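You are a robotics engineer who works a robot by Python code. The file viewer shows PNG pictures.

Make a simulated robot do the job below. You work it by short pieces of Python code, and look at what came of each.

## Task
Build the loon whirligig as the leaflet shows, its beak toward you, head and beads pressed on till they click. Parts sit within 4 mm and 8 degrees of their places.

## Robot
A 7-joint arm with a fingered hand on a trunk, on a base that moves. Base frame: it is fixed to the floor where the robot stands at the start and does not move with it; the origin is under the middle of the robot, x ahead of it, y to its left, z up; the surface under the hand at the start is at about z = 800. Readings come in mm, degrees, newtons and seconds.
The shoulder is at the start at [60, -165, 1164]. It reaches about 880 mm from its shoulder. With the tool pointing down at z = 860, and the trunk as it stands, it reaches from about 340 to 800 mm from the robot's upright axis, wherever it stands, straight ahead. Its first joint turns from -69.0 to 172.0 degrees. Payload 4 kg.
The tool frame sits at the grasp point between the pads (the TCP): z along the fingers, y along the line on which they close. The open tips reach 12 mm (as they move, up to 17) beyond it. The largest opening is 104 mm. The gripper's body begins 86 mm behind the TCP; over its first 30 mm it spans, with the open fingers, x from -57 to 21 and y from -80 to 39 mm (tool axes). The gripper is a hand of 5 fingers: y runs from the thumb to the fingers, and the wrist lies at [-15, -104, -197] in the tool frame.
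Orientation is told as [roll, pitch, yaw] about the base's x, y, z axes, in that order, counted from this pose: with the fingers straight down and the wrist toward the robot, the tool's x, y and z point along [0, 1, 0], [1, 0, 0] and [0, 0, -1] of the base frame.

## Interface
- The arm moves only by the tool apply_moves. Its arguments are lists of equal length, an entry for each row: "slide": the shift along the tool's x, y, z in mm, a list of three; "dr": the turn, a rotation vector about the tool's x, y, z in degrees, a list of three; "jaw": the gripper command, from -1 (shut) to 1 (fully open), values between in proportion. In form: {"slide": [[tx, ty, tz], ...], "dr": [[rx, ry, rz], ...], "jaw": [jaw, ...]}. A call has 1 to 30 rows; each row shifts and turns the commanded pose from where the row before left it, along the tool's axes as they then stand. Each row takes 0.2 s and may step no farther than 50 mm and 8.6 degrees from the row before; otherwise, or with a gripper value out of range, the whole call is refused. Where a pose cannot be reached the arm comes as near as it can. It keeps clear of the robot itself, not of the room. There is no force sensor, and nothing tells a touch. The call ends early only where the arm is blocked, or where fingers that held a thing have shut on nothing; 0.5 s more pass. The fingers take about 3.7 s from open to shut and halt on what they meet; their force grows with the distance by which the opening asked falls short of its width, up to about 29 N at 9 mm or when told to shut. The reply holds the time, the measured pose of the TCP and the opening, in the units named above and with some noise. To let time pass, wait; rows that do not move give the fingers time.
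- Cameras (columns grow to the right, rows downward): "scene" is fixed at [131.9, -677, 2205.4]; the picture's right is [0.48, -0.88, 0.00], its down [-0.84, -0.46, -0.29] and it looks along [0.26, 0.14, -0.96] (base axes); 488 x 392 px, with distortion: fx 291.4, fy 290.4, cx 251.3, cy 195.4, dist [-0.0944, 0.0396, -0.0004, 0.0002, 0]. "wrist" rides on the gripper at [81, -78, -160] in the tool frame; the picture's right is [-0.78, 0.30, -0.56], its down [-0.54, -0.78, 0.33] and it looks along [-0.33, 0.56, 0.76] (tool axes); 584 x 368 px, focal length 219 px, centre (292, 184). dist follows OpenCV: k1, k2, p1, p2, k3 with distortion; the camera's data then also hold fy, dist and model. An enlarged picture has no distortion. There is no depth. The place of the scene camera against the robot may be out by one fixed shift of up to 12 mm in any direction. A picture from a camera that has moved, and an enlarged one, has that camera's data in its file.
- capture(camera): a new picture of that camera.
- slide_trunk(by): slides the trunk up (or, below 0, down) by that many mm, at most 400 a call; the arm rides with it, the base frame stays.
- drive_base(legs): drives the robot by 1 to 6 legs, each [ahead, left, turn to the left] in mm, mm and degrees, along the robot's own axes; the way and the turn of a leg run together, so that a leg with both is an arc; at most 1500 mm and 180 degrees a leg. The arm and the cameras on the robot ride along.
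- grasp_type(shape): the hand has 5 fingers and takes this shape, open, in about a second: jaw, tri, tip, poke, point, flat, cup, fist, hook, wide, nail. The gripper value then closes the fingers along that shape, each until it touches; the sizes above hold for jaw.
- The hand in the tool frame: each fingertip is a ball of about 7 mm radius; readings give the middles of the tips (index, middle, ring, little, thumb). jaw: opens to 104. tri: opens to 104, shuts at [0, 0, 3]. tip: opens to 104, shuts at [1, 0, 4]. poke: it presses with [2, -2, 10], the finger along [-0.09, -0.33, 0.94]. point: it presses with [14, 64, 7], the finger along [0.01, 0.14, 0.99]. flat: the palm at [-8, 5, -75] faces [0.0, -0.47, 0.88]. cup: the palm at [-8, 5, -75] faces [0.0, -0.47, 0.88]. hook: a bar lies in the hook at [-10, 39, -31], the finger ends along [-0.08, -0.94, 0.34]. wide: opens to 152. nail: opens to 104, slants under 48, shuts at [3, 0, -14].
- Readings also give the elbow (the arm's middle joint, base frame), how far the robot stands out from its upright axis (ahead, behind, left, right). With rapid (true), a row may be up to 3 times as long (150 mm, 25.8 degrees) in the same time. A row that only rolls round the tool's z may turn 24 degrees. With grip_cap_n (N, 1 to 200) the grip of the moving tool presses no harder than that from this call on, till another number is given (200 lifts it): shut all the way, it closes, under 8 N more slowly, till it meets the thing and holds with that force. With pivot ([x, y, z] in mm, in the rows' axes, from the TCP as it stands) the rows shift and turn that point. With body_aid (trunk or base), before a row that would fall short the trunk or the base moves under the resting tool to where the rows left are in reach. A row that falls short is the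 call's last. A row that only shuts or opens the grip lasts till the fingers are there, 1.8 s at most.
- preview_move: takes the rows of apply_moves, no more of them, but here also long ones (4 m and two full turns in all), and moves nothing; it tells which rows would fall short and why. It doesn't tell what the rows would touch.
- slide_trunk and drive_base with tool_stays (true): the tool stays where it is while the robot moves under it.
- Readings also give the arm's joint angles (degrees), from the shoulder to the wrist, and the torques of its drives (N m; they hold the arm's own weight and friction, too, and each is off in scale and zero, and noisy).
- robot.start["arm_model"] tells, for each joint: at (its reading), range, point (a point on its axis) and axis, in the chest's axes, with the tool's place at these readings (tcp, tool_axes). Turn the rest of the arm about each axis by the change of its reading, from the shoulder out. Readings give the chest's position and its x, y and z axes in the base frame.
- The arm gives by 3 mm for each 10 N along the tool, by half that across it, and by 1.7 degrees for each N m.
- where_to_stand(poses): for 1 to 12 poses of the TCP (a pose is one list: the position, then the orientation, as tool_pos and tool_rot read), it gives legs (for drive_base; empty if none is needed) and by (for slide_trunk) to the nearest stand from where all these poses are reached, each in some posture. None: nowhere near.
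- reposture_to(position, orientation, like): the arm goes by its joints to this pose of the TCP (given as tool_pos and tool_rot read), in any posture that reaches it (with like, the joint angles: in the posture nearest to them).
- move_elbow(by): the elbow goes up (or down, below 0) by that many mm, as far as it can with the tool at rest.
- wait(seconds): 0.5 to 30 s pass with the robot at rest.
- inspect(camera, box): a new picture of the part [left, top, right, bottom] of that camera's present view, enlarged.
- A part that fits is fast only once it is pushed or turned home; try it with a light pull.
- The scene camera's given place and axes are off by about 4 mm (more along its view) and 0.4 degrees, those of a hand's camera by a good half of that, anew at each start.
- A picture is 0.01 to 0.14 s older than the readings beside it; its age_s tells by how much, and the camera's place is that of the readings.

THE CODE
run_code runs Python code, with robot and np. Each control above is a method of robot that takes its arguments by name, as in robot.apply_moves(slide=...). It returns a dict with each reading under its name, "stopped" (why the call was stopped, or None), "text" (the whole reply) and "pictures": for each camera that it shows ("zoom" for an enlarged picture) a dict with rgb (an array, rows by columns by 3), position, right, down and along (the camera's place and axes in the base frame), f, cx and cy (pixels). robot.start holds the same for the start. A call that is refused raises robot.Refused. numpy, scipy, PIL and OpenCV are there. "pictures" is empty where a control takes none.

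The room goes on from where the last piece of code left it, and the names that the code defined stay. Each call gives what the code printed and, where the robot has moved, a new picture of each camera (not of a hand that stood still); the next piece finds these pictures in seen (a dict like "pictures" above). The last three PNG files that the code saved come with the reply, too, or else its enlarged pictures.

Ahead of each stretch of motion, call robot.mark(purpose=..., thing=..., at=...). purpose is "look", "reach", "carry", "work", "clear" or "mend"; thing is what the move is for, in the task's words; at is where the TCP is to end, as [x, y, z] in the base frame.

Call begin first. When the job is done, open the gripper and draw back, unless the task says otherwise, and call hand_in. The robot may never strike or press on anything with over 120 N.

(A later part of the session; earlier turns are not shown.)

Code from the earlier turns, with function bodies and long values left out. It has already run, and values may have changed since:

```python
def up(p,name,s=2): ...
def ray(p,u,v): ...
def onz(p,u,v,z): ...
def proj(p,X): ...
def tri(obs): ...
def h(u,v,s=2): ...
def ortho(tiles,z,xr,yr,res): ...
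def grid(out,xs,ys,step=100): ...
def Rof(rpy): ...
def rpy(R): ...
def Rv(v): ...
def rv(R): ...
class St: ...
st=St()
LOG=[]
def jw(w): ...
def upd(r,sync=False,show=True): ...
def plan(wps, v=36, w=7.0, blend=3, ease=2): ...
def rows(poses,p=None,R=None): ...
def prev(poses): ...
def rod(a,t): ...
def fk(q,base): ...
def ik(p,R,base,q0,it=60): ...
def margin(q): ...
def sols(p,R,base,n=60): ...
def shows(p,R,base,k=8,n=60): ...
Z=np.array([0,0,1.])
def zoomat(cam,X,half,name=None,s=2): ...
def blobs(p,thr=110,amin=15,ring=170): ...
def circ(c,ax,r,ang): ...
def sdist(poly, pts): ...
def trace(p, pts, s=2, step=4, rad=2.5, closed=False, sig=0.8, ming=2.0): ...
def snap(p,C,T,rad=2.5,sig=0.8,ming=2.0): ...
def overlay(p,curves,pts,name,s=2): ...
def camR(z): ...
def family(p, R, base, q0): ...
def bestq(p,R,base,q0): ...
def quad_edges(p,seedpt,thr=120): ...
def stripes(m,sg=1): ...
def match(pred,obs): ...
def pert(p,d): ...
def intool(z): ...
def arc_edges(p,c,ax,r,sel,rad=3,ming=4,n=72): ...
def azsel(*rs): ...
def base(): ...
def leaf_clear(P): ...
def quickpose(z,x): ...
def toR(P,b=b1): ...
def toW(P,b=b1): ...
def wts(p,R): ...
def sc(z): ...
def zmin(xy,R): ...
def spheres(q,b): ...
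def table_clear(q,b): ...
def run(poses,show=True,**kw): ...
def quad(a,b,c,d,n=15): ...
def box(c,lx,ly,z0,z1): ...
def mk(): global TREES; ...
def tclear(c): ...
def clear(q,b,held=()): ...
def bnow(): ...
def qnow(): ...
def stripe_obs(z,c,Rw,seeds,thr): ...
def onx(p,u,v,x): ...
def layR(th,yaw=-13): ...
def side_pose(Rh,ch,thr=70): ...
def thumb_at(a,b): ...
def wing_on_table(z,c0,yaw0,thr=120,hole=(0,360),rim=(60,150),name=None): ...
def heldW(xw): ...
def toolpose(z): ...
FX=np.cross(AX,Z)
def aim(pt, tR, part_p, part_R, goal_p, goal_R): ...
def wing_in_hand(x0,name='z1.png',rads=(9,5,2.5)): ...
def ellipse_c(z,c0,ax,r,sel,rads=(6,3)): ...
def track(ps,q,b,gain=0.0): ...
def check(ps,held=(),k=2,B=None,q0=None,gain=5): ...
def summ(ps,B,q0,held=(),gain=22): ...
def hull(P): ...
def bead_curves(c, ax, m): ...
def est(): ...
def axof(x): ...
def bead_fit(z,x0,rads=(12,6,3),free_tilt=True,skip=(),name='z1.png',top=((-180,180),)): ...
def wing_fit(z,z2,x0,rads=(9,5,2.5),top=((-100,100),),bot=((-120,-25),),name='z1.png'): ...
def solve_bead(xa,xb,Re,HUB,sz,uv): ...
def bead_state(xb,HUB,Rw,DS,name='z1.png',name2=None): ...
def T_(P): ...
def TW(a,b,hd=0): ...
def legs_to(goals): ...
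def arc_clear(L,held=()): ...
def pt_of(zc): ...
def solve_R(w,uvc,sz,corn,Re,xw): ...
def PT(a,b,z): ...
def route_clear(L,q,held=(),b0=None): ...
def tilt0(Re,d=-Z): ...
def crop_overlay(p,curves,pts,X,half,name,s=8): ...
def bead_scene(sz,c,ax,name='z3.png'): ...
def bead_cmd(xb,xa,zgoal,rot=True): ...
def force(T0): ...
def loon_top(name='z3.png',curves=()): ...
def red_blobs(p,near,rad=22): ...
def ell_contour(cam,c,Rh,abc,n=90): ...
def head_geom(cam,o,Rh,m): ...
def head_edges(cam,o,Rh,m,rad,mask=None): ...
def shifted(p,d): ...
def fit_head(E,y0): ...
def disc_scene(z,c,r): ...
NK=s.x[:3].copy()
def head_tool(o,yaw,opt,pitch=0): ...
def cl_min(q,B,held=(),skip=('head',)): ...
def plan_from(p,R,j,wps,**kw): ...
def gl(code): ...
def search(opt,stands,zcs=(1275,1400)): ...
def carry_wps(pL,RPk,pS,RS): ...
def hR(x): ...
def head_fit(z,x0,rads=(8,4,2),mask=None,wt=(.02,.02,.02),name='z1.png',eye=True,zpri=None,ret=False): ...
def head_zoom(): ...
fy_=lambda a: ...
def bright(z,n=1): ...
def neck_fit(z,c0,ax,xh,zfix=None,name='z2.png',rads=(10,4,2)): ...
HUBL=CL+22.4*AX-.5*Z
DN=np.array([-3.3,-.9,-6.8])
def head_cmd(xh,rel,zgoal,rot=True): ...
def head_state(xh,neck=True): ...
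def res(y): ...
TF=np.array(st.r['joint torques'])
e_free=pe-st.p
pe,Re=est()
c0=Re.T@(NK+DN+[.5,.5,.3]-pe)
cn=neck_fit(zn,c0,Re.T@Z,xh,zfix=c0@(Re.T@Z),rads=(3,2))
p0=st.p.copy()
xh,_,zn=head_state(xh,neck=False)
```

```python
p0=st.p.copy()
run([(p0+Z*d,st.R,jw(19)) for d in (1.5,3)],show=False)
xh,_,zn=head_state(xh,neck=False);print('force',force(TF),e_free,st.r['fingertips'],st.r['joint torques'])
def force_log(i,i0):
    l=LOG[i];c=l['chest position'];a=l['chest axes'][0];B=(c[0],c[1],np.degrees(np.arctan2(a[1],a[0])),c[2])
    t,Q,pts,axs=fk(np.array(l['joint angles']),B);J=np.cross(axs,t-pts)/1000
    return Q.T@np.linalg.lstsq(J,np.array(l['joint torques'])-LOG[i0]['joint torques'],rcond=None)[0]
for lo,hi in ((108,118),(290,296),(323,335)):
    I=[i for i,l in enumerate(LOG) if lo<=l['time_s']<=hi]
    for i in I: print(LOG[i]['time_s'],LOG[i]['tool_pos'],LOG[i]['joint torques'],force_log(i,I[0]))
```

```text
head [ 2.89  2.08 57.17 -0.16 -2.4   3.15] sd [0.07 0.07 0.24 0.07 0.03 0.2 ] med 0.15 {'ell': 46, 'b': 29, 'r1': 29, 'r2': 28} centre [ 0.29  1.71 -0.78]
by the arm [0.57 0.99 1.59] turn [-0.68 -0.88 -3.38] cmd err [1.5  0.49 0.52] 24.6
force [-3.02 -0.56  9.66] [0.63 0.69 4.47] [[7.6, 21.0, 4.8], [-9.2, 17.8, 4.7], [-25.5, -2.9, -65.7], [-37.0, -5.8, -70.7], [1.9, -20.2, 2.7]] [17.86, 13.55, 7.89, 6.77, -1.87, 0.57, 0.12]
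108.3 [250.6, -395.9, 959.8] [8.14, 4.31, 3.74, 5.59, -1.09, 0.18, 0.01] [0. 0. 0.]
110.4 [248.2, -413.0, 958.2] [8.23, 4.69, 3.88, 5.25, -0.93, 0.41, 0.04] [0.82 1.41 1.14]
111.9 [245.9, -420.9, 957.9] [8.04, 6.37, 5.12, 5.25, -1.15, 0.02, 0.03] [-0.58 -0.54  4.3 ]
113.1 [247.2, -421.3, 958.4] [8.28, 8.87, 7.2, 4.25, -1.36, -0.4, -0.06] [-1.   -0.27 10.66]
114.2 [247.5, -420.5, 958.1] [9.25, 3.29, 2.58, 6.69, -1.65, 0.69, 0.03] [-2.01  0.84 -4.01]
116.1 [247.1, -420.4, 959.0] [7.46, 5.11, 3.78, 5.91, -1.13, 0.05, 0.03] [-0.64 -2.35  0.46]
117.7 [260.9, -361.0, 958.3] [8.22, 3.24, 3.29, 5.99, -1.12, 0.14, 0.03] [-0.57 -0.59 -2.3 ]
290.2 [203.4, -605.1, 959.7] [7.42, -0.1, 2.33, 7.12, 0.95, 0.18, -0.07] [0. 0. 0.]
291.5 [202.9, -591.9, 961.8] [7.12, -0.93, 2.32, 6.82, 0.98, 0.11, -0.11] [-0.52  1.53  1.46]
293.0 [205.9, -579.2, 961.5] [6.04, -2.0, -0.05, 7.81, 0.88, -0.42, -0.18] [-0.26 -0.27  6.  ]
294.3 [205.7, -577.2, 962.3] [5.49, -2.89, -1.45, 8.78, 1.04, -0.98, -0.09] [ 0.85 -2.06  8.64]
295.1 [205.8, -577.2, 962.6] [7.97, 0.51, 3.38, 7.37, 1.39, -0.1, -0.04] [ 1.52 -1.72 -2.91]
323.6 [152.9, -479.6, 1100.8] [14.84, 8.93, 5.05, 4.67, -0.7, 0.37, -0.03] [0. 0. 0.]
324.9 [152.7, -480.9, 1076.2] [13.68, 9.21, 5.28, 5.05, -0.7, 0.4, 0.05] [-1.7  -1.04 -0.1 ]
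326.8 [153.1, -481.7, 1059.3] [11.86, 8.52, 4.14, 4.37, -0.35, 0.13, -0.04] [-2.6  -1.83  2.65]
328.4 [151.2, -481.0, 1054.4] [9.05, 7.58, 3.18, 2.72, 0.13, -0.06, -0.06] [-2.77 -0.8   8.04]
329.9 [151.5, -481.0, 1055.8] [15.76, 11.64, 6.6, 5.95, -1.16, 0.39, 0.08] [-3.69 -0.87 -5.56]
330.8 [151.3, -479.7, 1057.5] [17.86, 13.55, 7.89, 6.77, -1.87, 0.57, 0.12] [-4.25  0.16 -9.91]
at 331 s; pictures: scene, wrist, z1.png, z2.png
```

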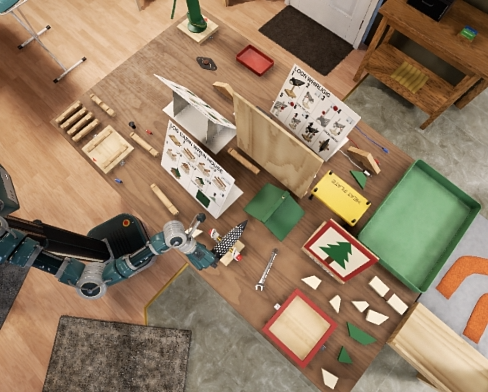

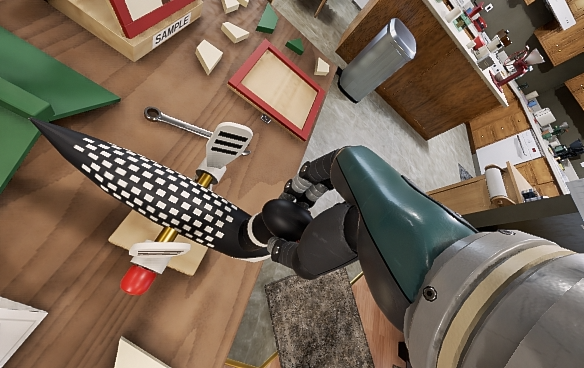

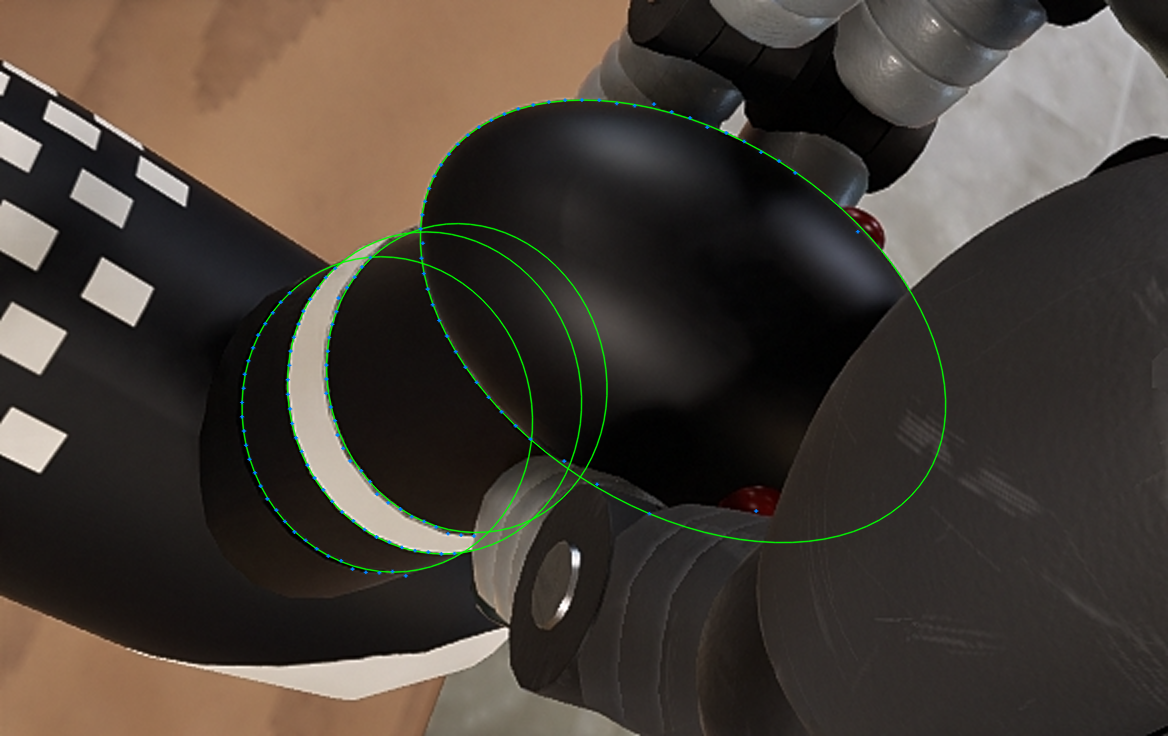

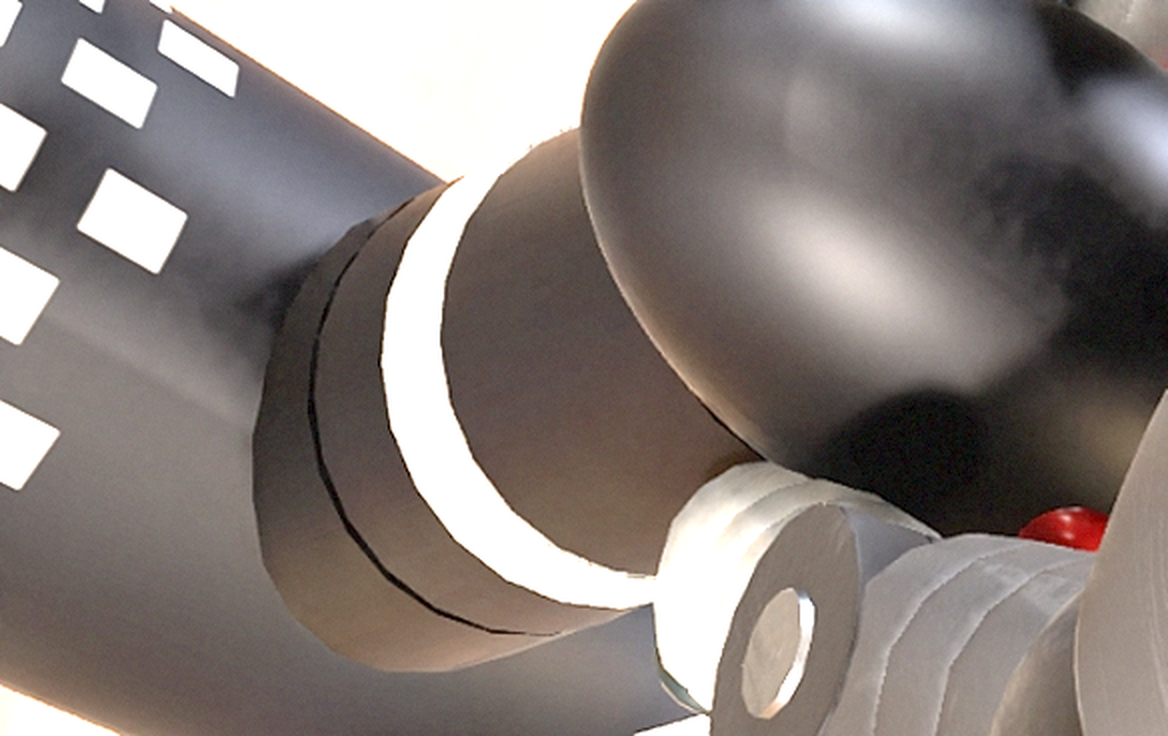

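```python
robot.mark(purpose='work',thing='head',at=[float(v) for v in st.p+Z*12])
p0=st.p+FX*.9
run([(p0+Z*d,st.R,jw(19)) for d in (1,2)],show=False)
xh,_,zn=head_state(xh,neck=False);print('force',force(TF),e_free,st.r['fingertips'],st.r['joint torques'])
```

```text
head [ 2.4   2.29 57.41 -0.7  -3.26  1.85] sd [0.09 0.07 0.27 0.1  0.04 0.23] med 0.19 {'ell': 47, 'b': 28, 'r1': 29, 'r2': 28} centre [ 0.69  1.47 -0.56]
by the arm [-0.97  0.38  2.81] turn [-0.01 -1.77 -2.22] cmd err [-0.34  0.3  -0.01] 22.8
force [ 0.45 -1.83  7.88] [0.63 0.69 4.47] [[8.7, 21.3, 4.0], [-9.2, 17.8, 4.7], [-25.5, -2.9, -65.7], [-37.0, -5.8, -70.7], [1.2, -20.9, 2.8]] [18.87, 11.67, 7.09, 6.37, -1.55, 0.64, 0.03]
at 332 s; pictures: scene, wrist, z1.png, z2.png
```

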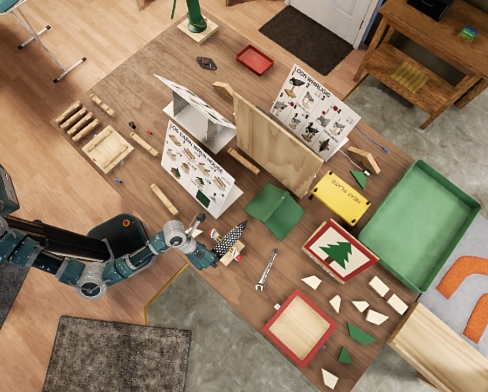

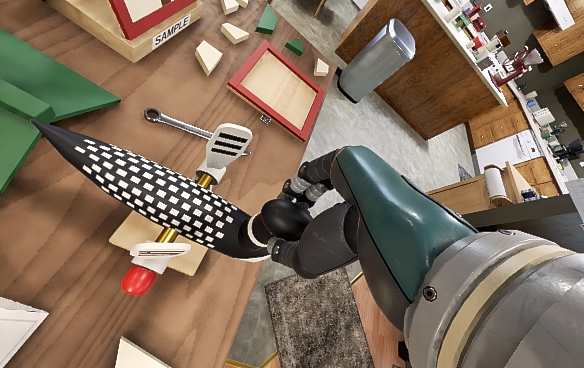

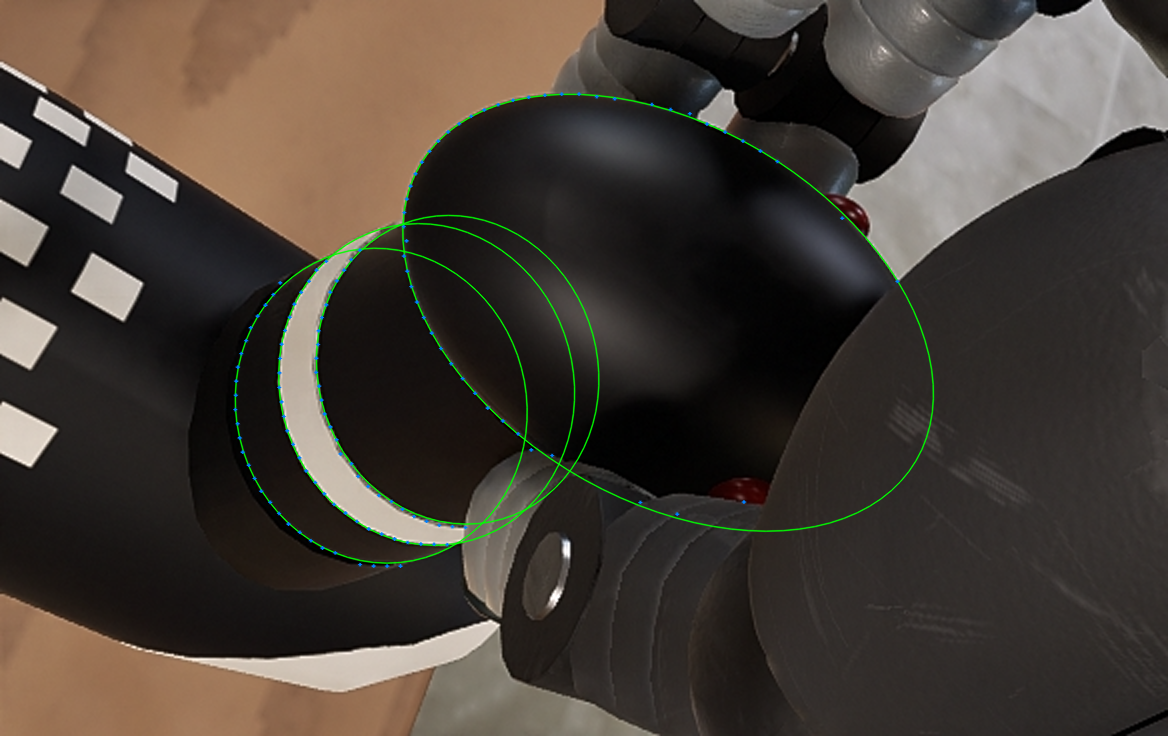

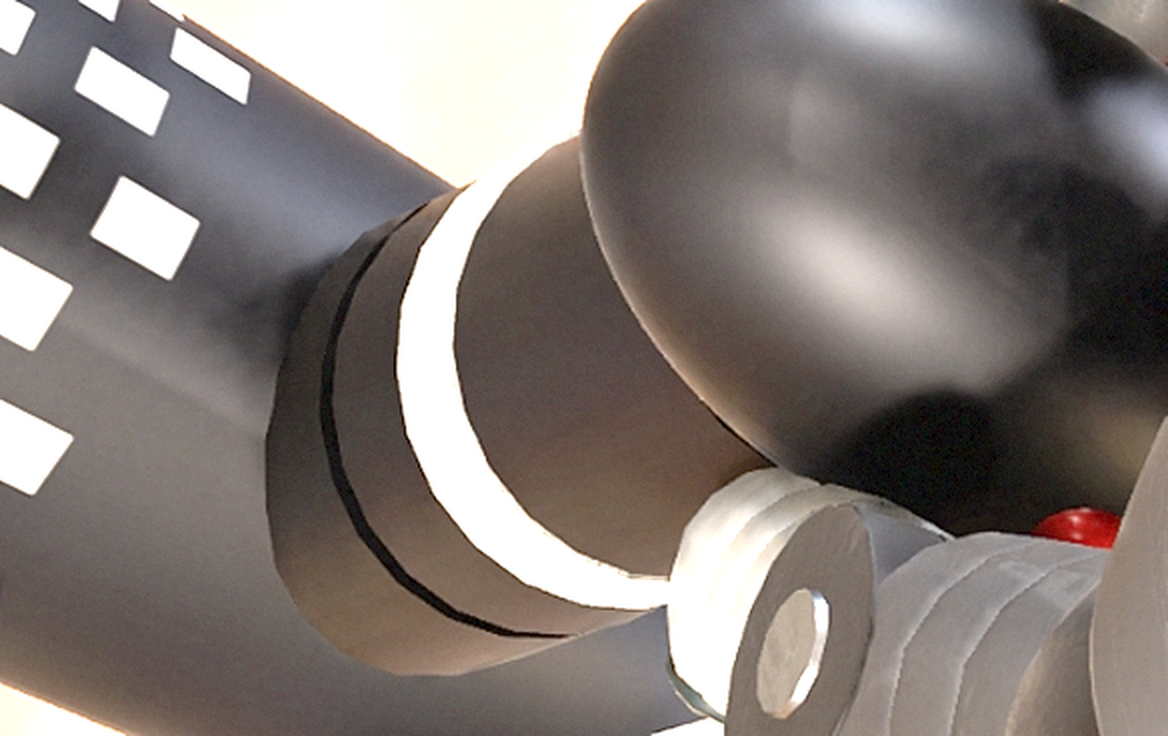

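```python
p0=st.p.copy()
robot.mark(purpose='work',thing='head',at=[float(v) for v in p0+Z*11])
run([(p0+Z*d,st.R,jw(19)) for d in (2,5,8.5,11)],show=False)
DN=np.array([-2.8,-.4,-6.5])
xh,rel,zn=head_state(xh);print('force',force(TF),e_free,st.r['fingertips'],st.r['joint torques'])
```

```text
head [ 1.69  1.89 56.67 -0.62 -4.07  0.98] sd [0.07 0.06 0.22 0.07 0.03 0.18] med 0.21 {'ell': 50, 'b': 24, 'r1': 29, 'r2': 27} centre [ 0.77  1.22 -1.32]
by the arm [-1.49 -0.17 19.53] turn [-0.05 -2.44 -1.21] cmd err [ 0.14 -0.26  5.28] 25.1
neck [ 2.17  2.28 76.22] sd [0.02 0.02 0.02] 0.25 60
foot - neck [-0.97  0.41 19.53]
force [-1.07 -0.15  0.59] [0.63 0.69 4.47] [[8.7, 21.3, 4.0], [-7.9, 17.5, 3.8], [-25.5, -2.9, -65.7], [-37.0, -5.8, -70.7], [0.2, -21.5, 3.0]] [13.82, 10.13, 5.12, 4.91, -0.66, 0.35, 0.0]
at 333 s; pictures: scene, wrist, z1.png, z2.png
```

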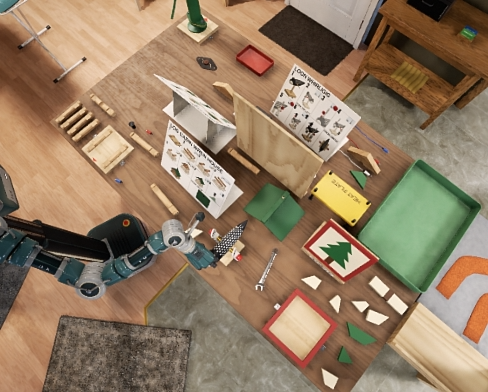

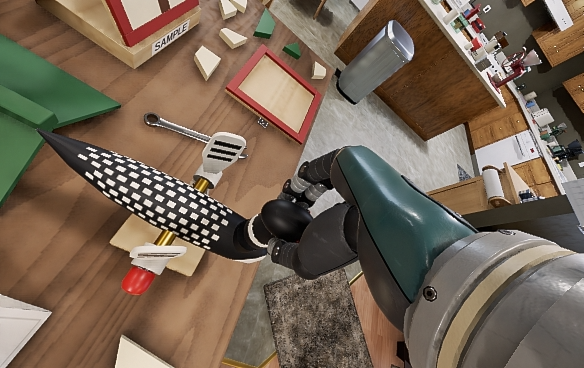

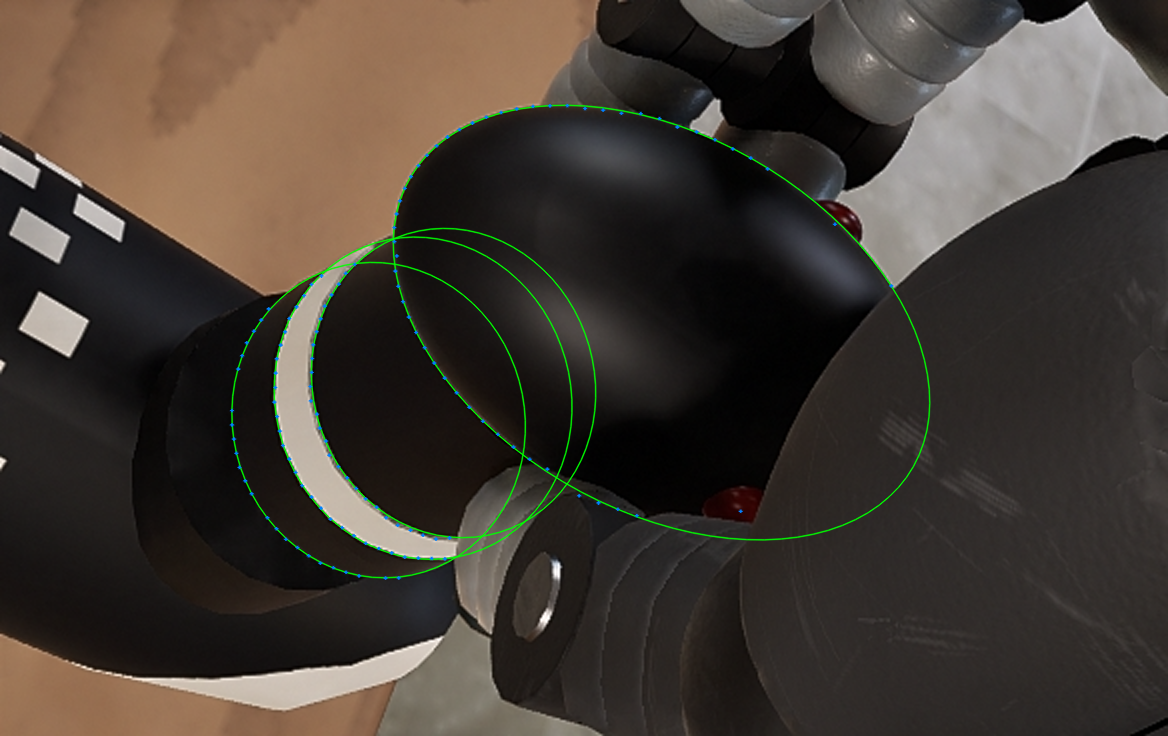

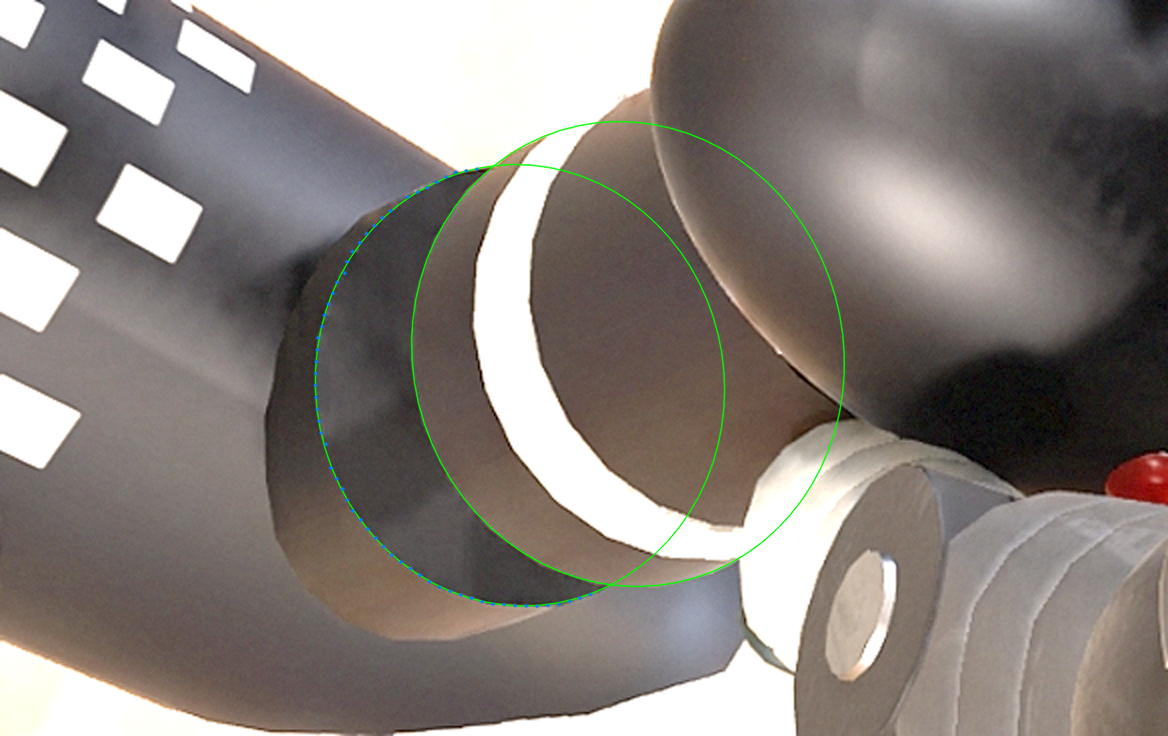

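```python
p_,R_=head_cmd(xh,rel,14)
robot.mark(purpose='work',thing='head',at=[float(v) for v in p_-Z*14])
run(plan([(p_,R_,None)],v=4,w=2),show=False)
xh,rel,zn=head_state(xh);print('force',force(TF),e_free,st.r['fingertips'],st.r['joint torques'])
```

```text
head [ 1.63  1.96 56.61 -0.53 -4.18  0.9 ] sd [0.07 0.06 0.22 0.07 0.03 0.17] med 0.2 {'ell': 48, 'b': 30, 'r1': 29, 'r2': 27} centre [ 0.82  1.38 -1.38]
by the arm [ 0.14 -0.35 12.67] turn [ 0.11 -0.22 -0.04] cmd err [1.03 0.2  3.91] 25.1
neck [ 1.22  1.71 69.29] sd [0.02 0.02 0.02] 0.28 56
foot - neck [-0.53 -0.23 12.67]
force [-2.04  0.21  0.87] [0.63 0.69 4.47] [[8.7, 21.3, 4.0], [-8.0, 18.3, 3.9], [-25.5, -2.9, -65.7], [-37.0, -5.8, -70.7], [0.2, -21.5, 3.0]] [13.26, 10.6, 5.62, 5.02, -0.55, 0.49, -0.03]
at 334 s; pictures: scene, wrist, z1.png, z2.png
```

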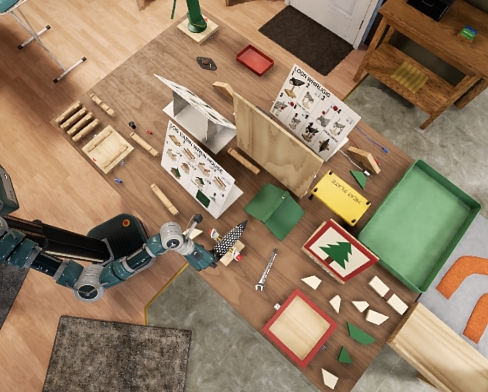

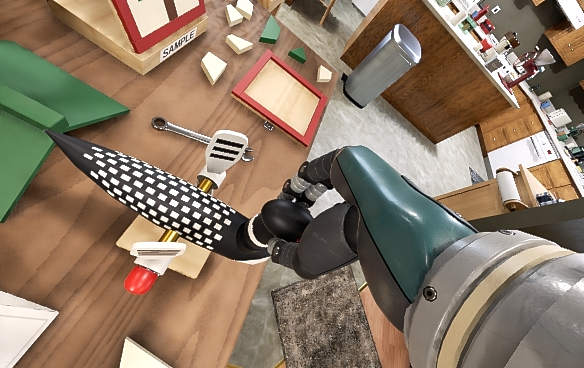

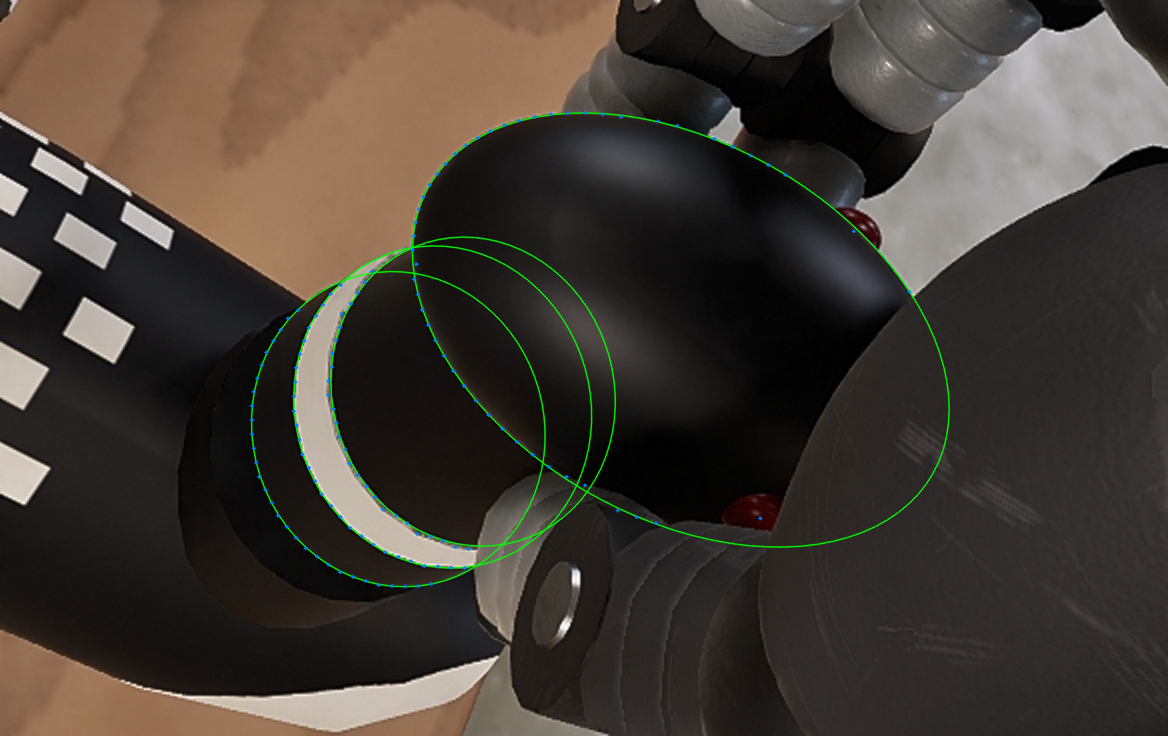

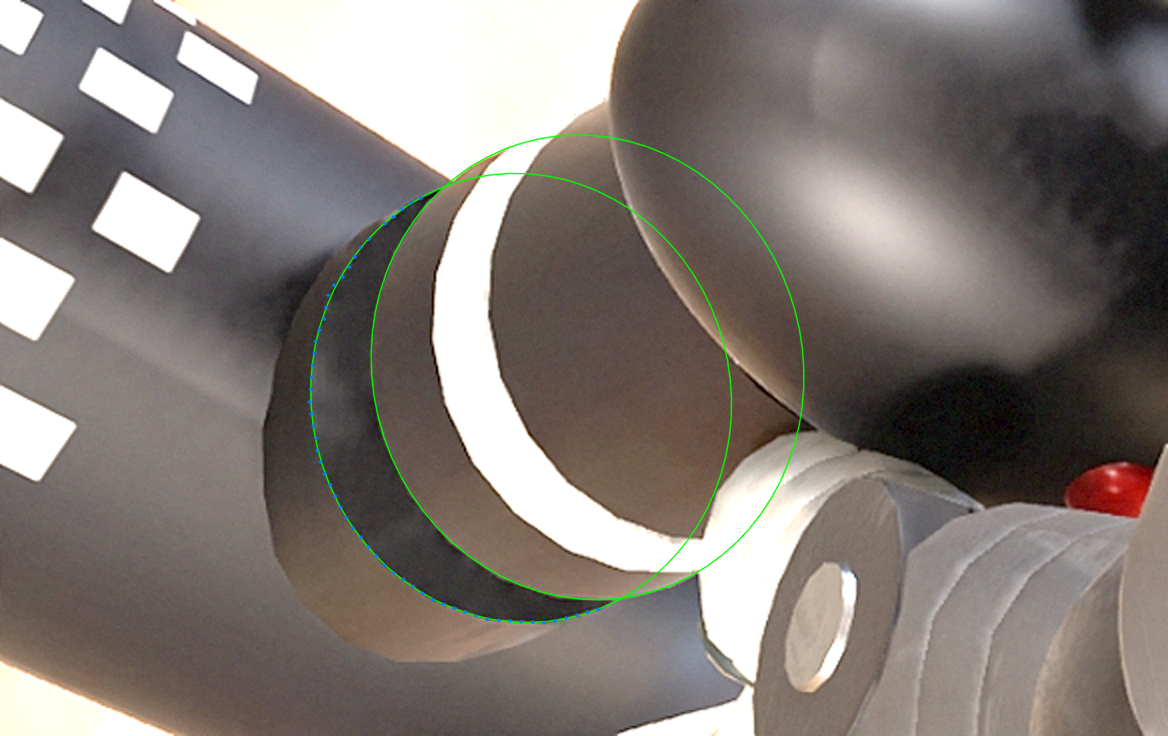

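```python
TF=np.mean([LOG[-1]['joint torques'],LOG[-2]['joint torques'],TF],0)
p0=st.p+np.array([.3,.1,0])
robot.mark(purpose='work',thing='head',at=[float(v) for v in p0-Z*13])
run([(p0-Z*d,st.R,jw(19)) for d in (1,3,6,9,12,15,18,21,23.5,25.5,25.5)],show=False,grip_cap_n=29)
xh,_,zn=head_state(xh,neck=False);print('force',force(TF),e_free,st.r['fingertips'],st.r['joint torques'])
```

```text
head [ 0.97  0.79 54.67  0.1  -4.51  1.58] sd [0.09 0.07 0.25 0.09 0.04 0.21] med 0.18 {'ell': 51, 'b': 3, 'r1': 29, 'r2': 27} centre [ 0.5   0.82 -3.33]
by the arm [ 0.2  -0.02  0.16] turn [-0.15 -0.08 -0.79] cmd err [ 0.96 -0.39 14.95] 25.2
force [  0.97  -1.82 -16.3 ] [0.63 0.69 4.47] [[7.6, 19.5, 4.2], [-8.2, 16.8, 2.2], [-25.5, -2.9, -65.7], [-37.0, -5.8, -70.7], [0.2, -21.5, 3.0]] [5.47, 5.99, 1.09, 0.93, 0.65, 0.0, -0.1]
at 337 s; pictures: scene, wrist, z1.png, z2.png
```

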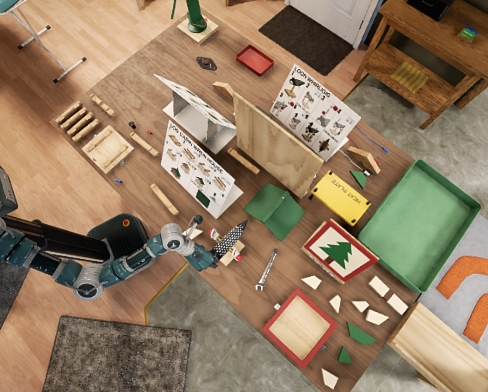

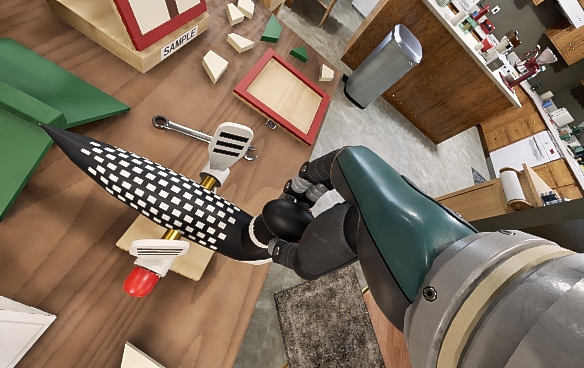

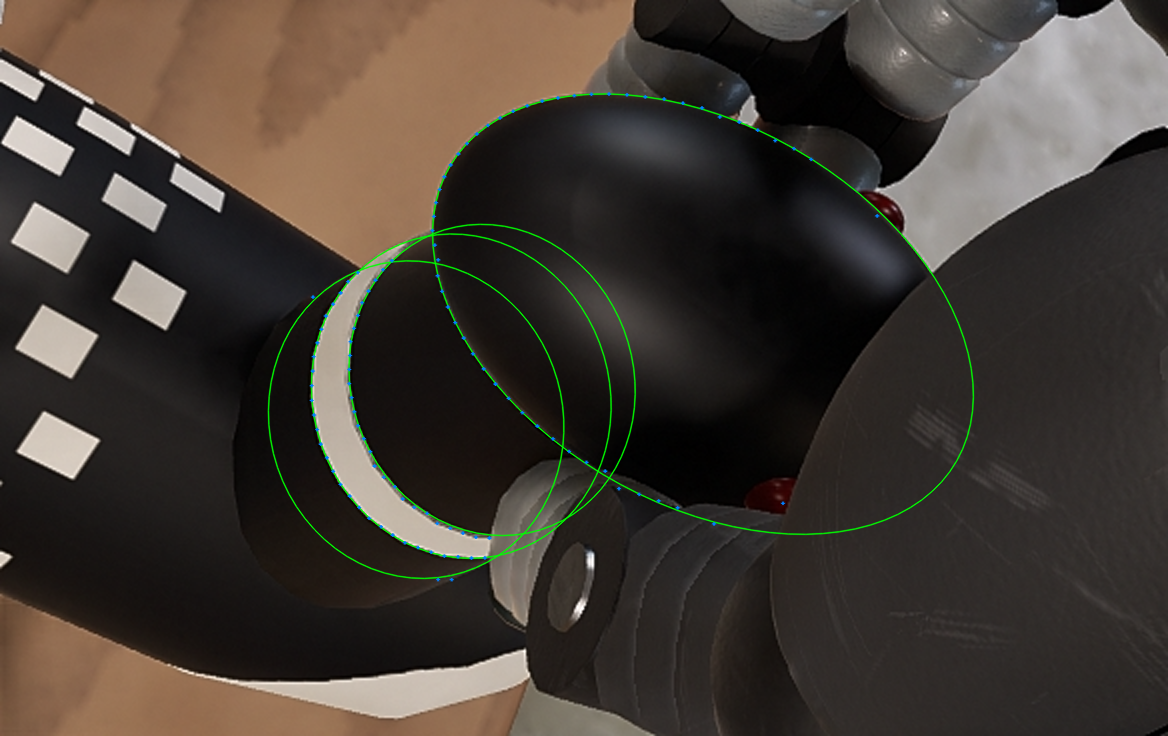

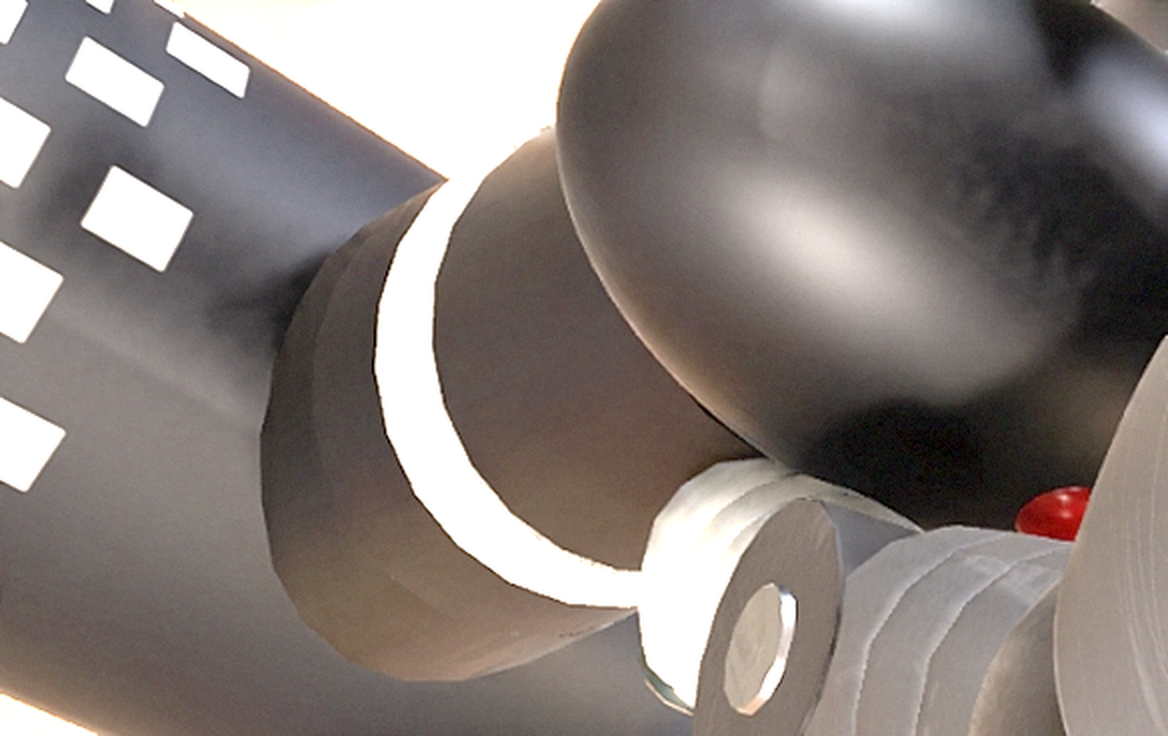

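```python
p0=st.p.copy()
run([(p0+Z*d,st.R,jw(19)) for d in (4,9,13,15.8)],show=False)
xh,_,zn=head_state(xh,neck=False);print('force',force(TF),e_free,st.r['fingertips'],st.r['joint torques'])
```

```text
head [ 1.08  1.71 56.48 -0.23 -4.37  1.2 ] sd [0.08 0.06 0.23 0.08 0.04 0.19] med 0.18 {'ell': 46, 'b': 6, 'r1': 30, 'r2': 27} centre [ 0.47  1.42 -1.52]
by the arm [0.06 0.1  1.51] turn [-0.3  -0.47 -0.35] cmd err [1.16 0.09 2.35] 23.7
force [-0.67  0.96  6.88] [0.63 0.69 4.47] [[9.9, 21.1, 3.5], [-8.8, 16.9, 3.6], [-25.5, -2.9, -65.7], [-37.0, -5.8, -70.7], [0.2, -21.5, 3.0]] [16.68, 11.87, 6.98, 6.94, -1.19, 0.79, 0.08]
at 338 s; pictures: scene, wrist, z1.png, z2.png
```

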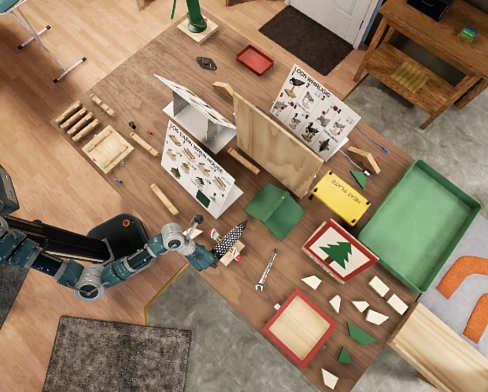

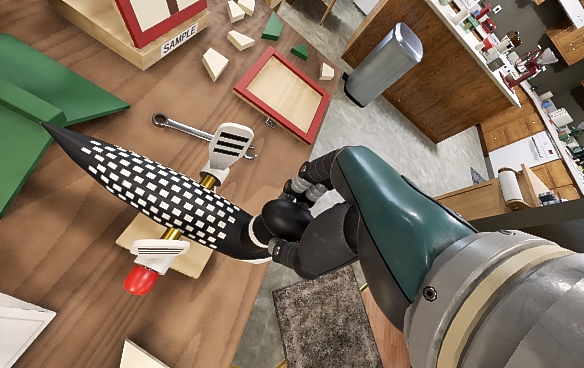

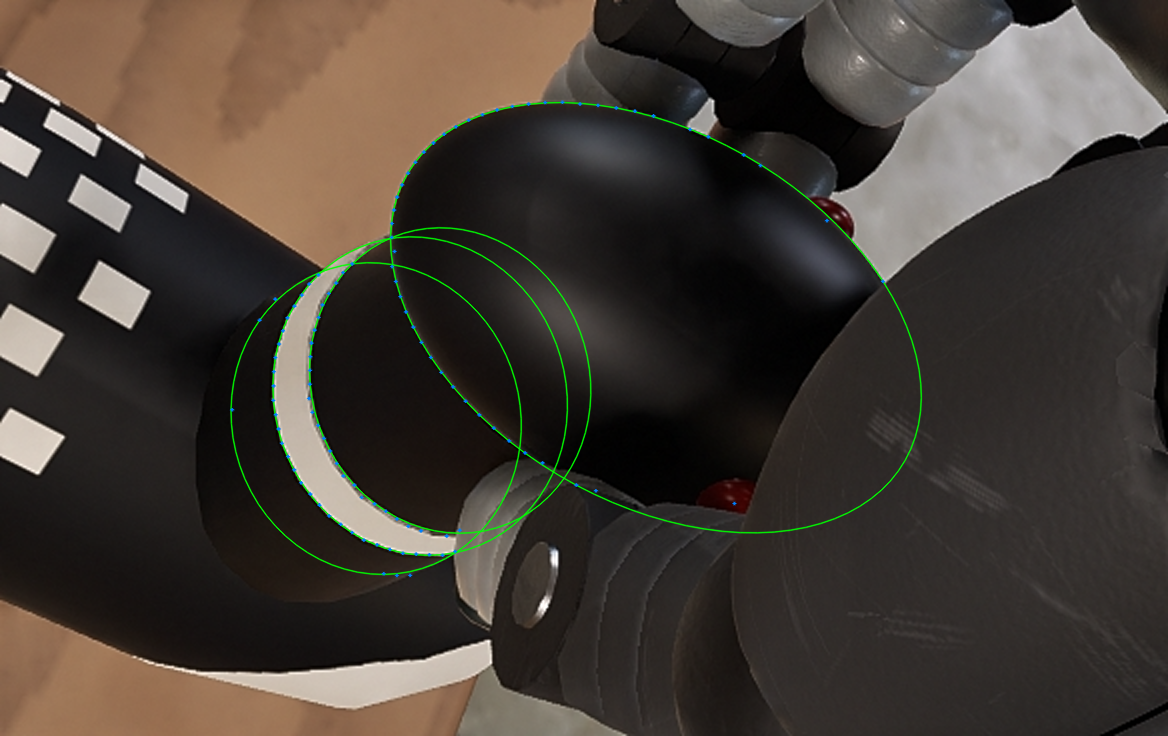

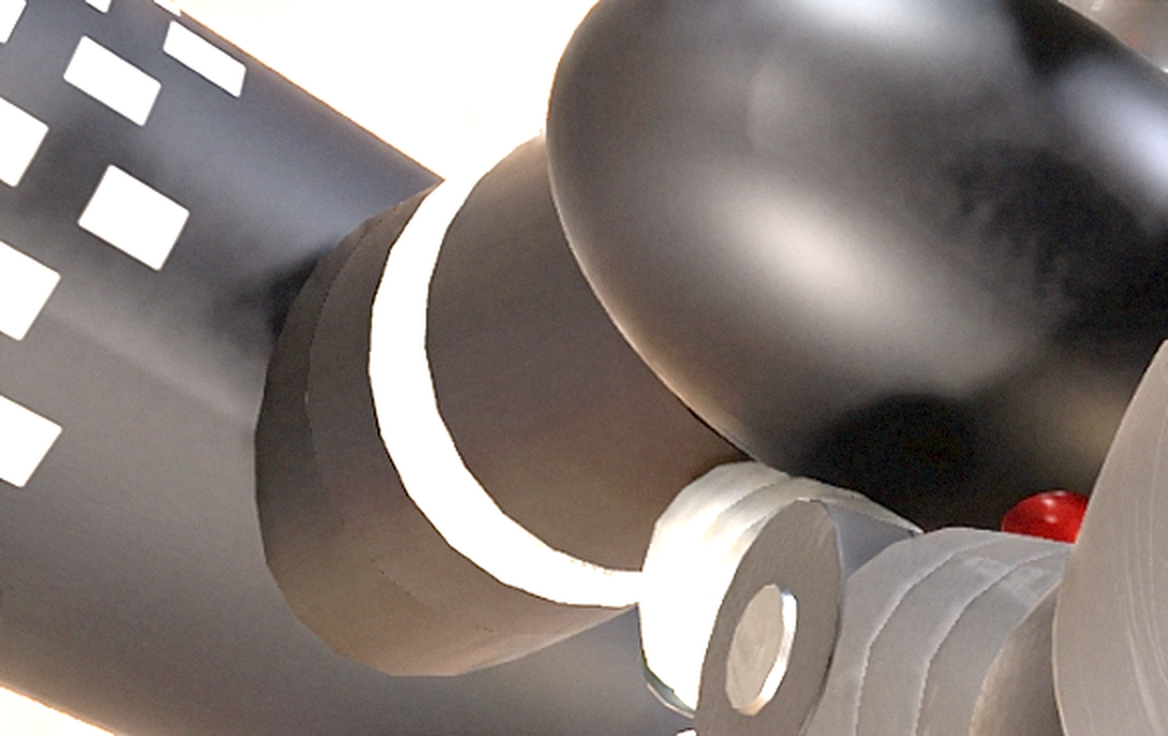

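```python
p0=st.p.copy()
run([(p0+Z*d,st.R,jw(19)) for d in (1.6,3.2)],show=False)
xh,_,zn=head_state(xh,neck=False);print('force',force(TF),e_free,st.r['fingertips'],st.r['joint torques'])
```

```text
head [ 0.78  1.65 57.03 -0.2  -4.88  1.48] sd [0.07 0.06 0.22 0.07 0.03 0.18] med 0.2 {'ell': 47, 'b': 29, 'r1': 29, 'r2': 25} centre [ 0.68  1.38 -0.97]
by the arm [0.34 0.35 3.54] turn [-0.29 -0.98 -0.56] cmd err [1.7  0.24 1.75] 23.4
force [-0.18 -1.77  8.79] [0.63 0.69 4.47] [[9.9, 21.1, 3.5], [-8.8, 16.9, 3.6], [-25.5, -2.9, -65.7], [-37.0, -5.8, -70.7], [0.2, -21.5, 3.0]] [18.73, 13.14, 7.76, 6.77, -1.56, 0.92, 0.05]
at 339 s; pictures: scene, wrist, z1.png, z2.png
```

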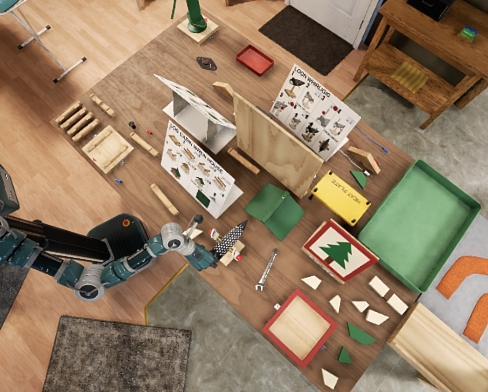

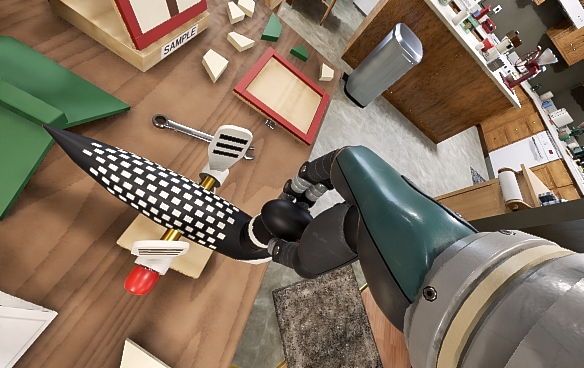

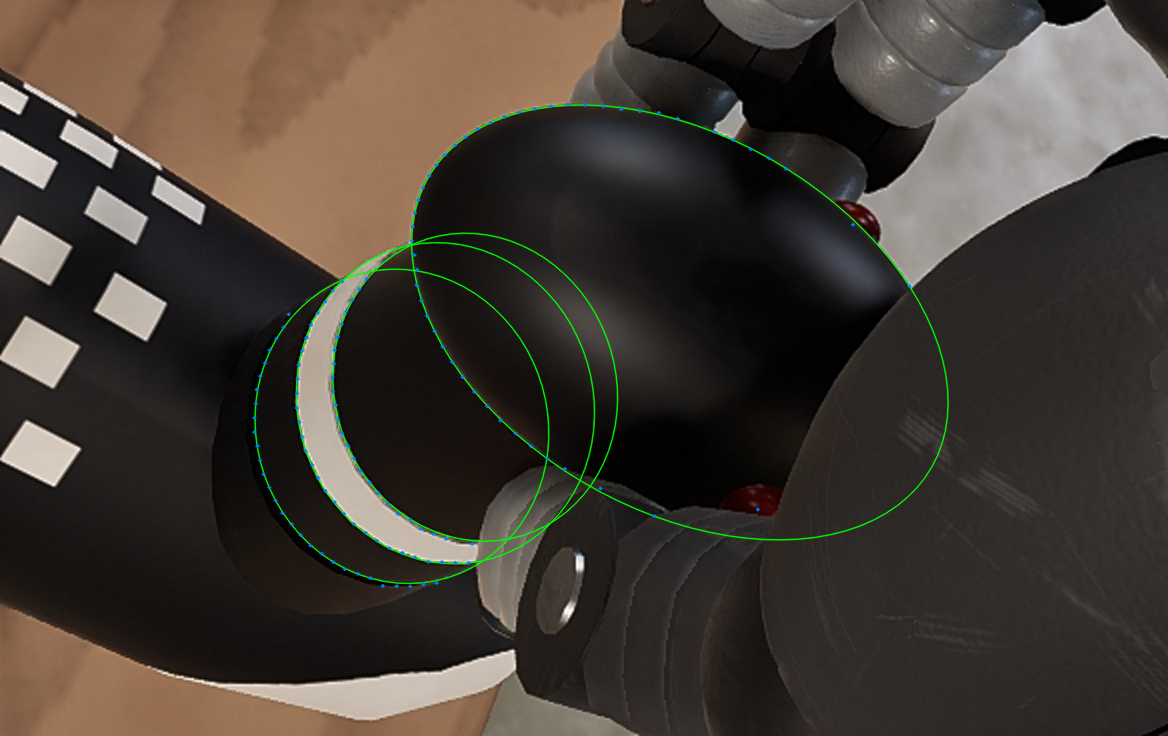

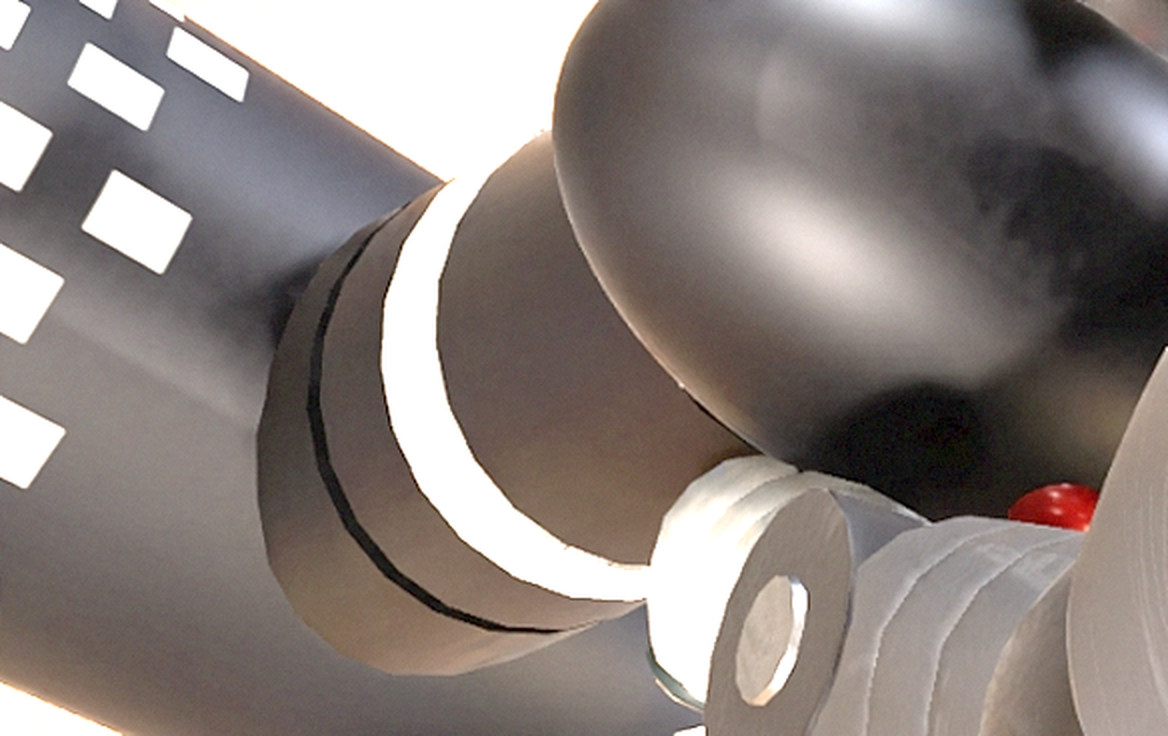

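```python
p0=st.p.copy()
robot.mark(purpose='mend',thing='head',at=[float(v) for v in p0+Z*11])
run([(p0+Z*d,st.R,jw(19)) for d in (2,5,8.5,11.5)],show=False)
xh,rel,zn=head_state(xh);print('force',force(TF),e_free,st.r['fingertips'],st.r['joint torques'])
zl=zoomat('wrist',HUBL+DN,42,'z3.png',2)
```

```text
head [ 1.18  1.86 56.43 -0.46 -4.75  1.04] sd [0.08 0.06 0.23 0.07 0.04 0.19] med 0.19 {'ell': 49, 'b': 30, 'r1': 29, 'r2': 27} centre [ 0.96  1.36 -1.57]
by the arm [-0.26  0.69 18.38] turn [ 0.06 -0.76 -0.12] cmd err [0.73 0.98 4.46] 24.3
neck [ 0.28  2.79 74.79] sd [0.02 0.02 0.02] 0.3 55
foot - neck [-0.19  0.87 18.38]
force [ 0.36 -0.06 -0.18] [0.63 0.69 4.47] [[9.9, 21.1, 3.5], [-8.9, 16.7, 2.9], [-25.5, -2.9, -65.7], [-37.0, -5.8, -70.7], [0.2, -21.5, 3.0]] [13.66, 9.64, 5.4, 4.93, -0.75, 0.31, 0.03]
at 341 s; pictures: scene, wrist, z1.png, z2.png, z3.png
```

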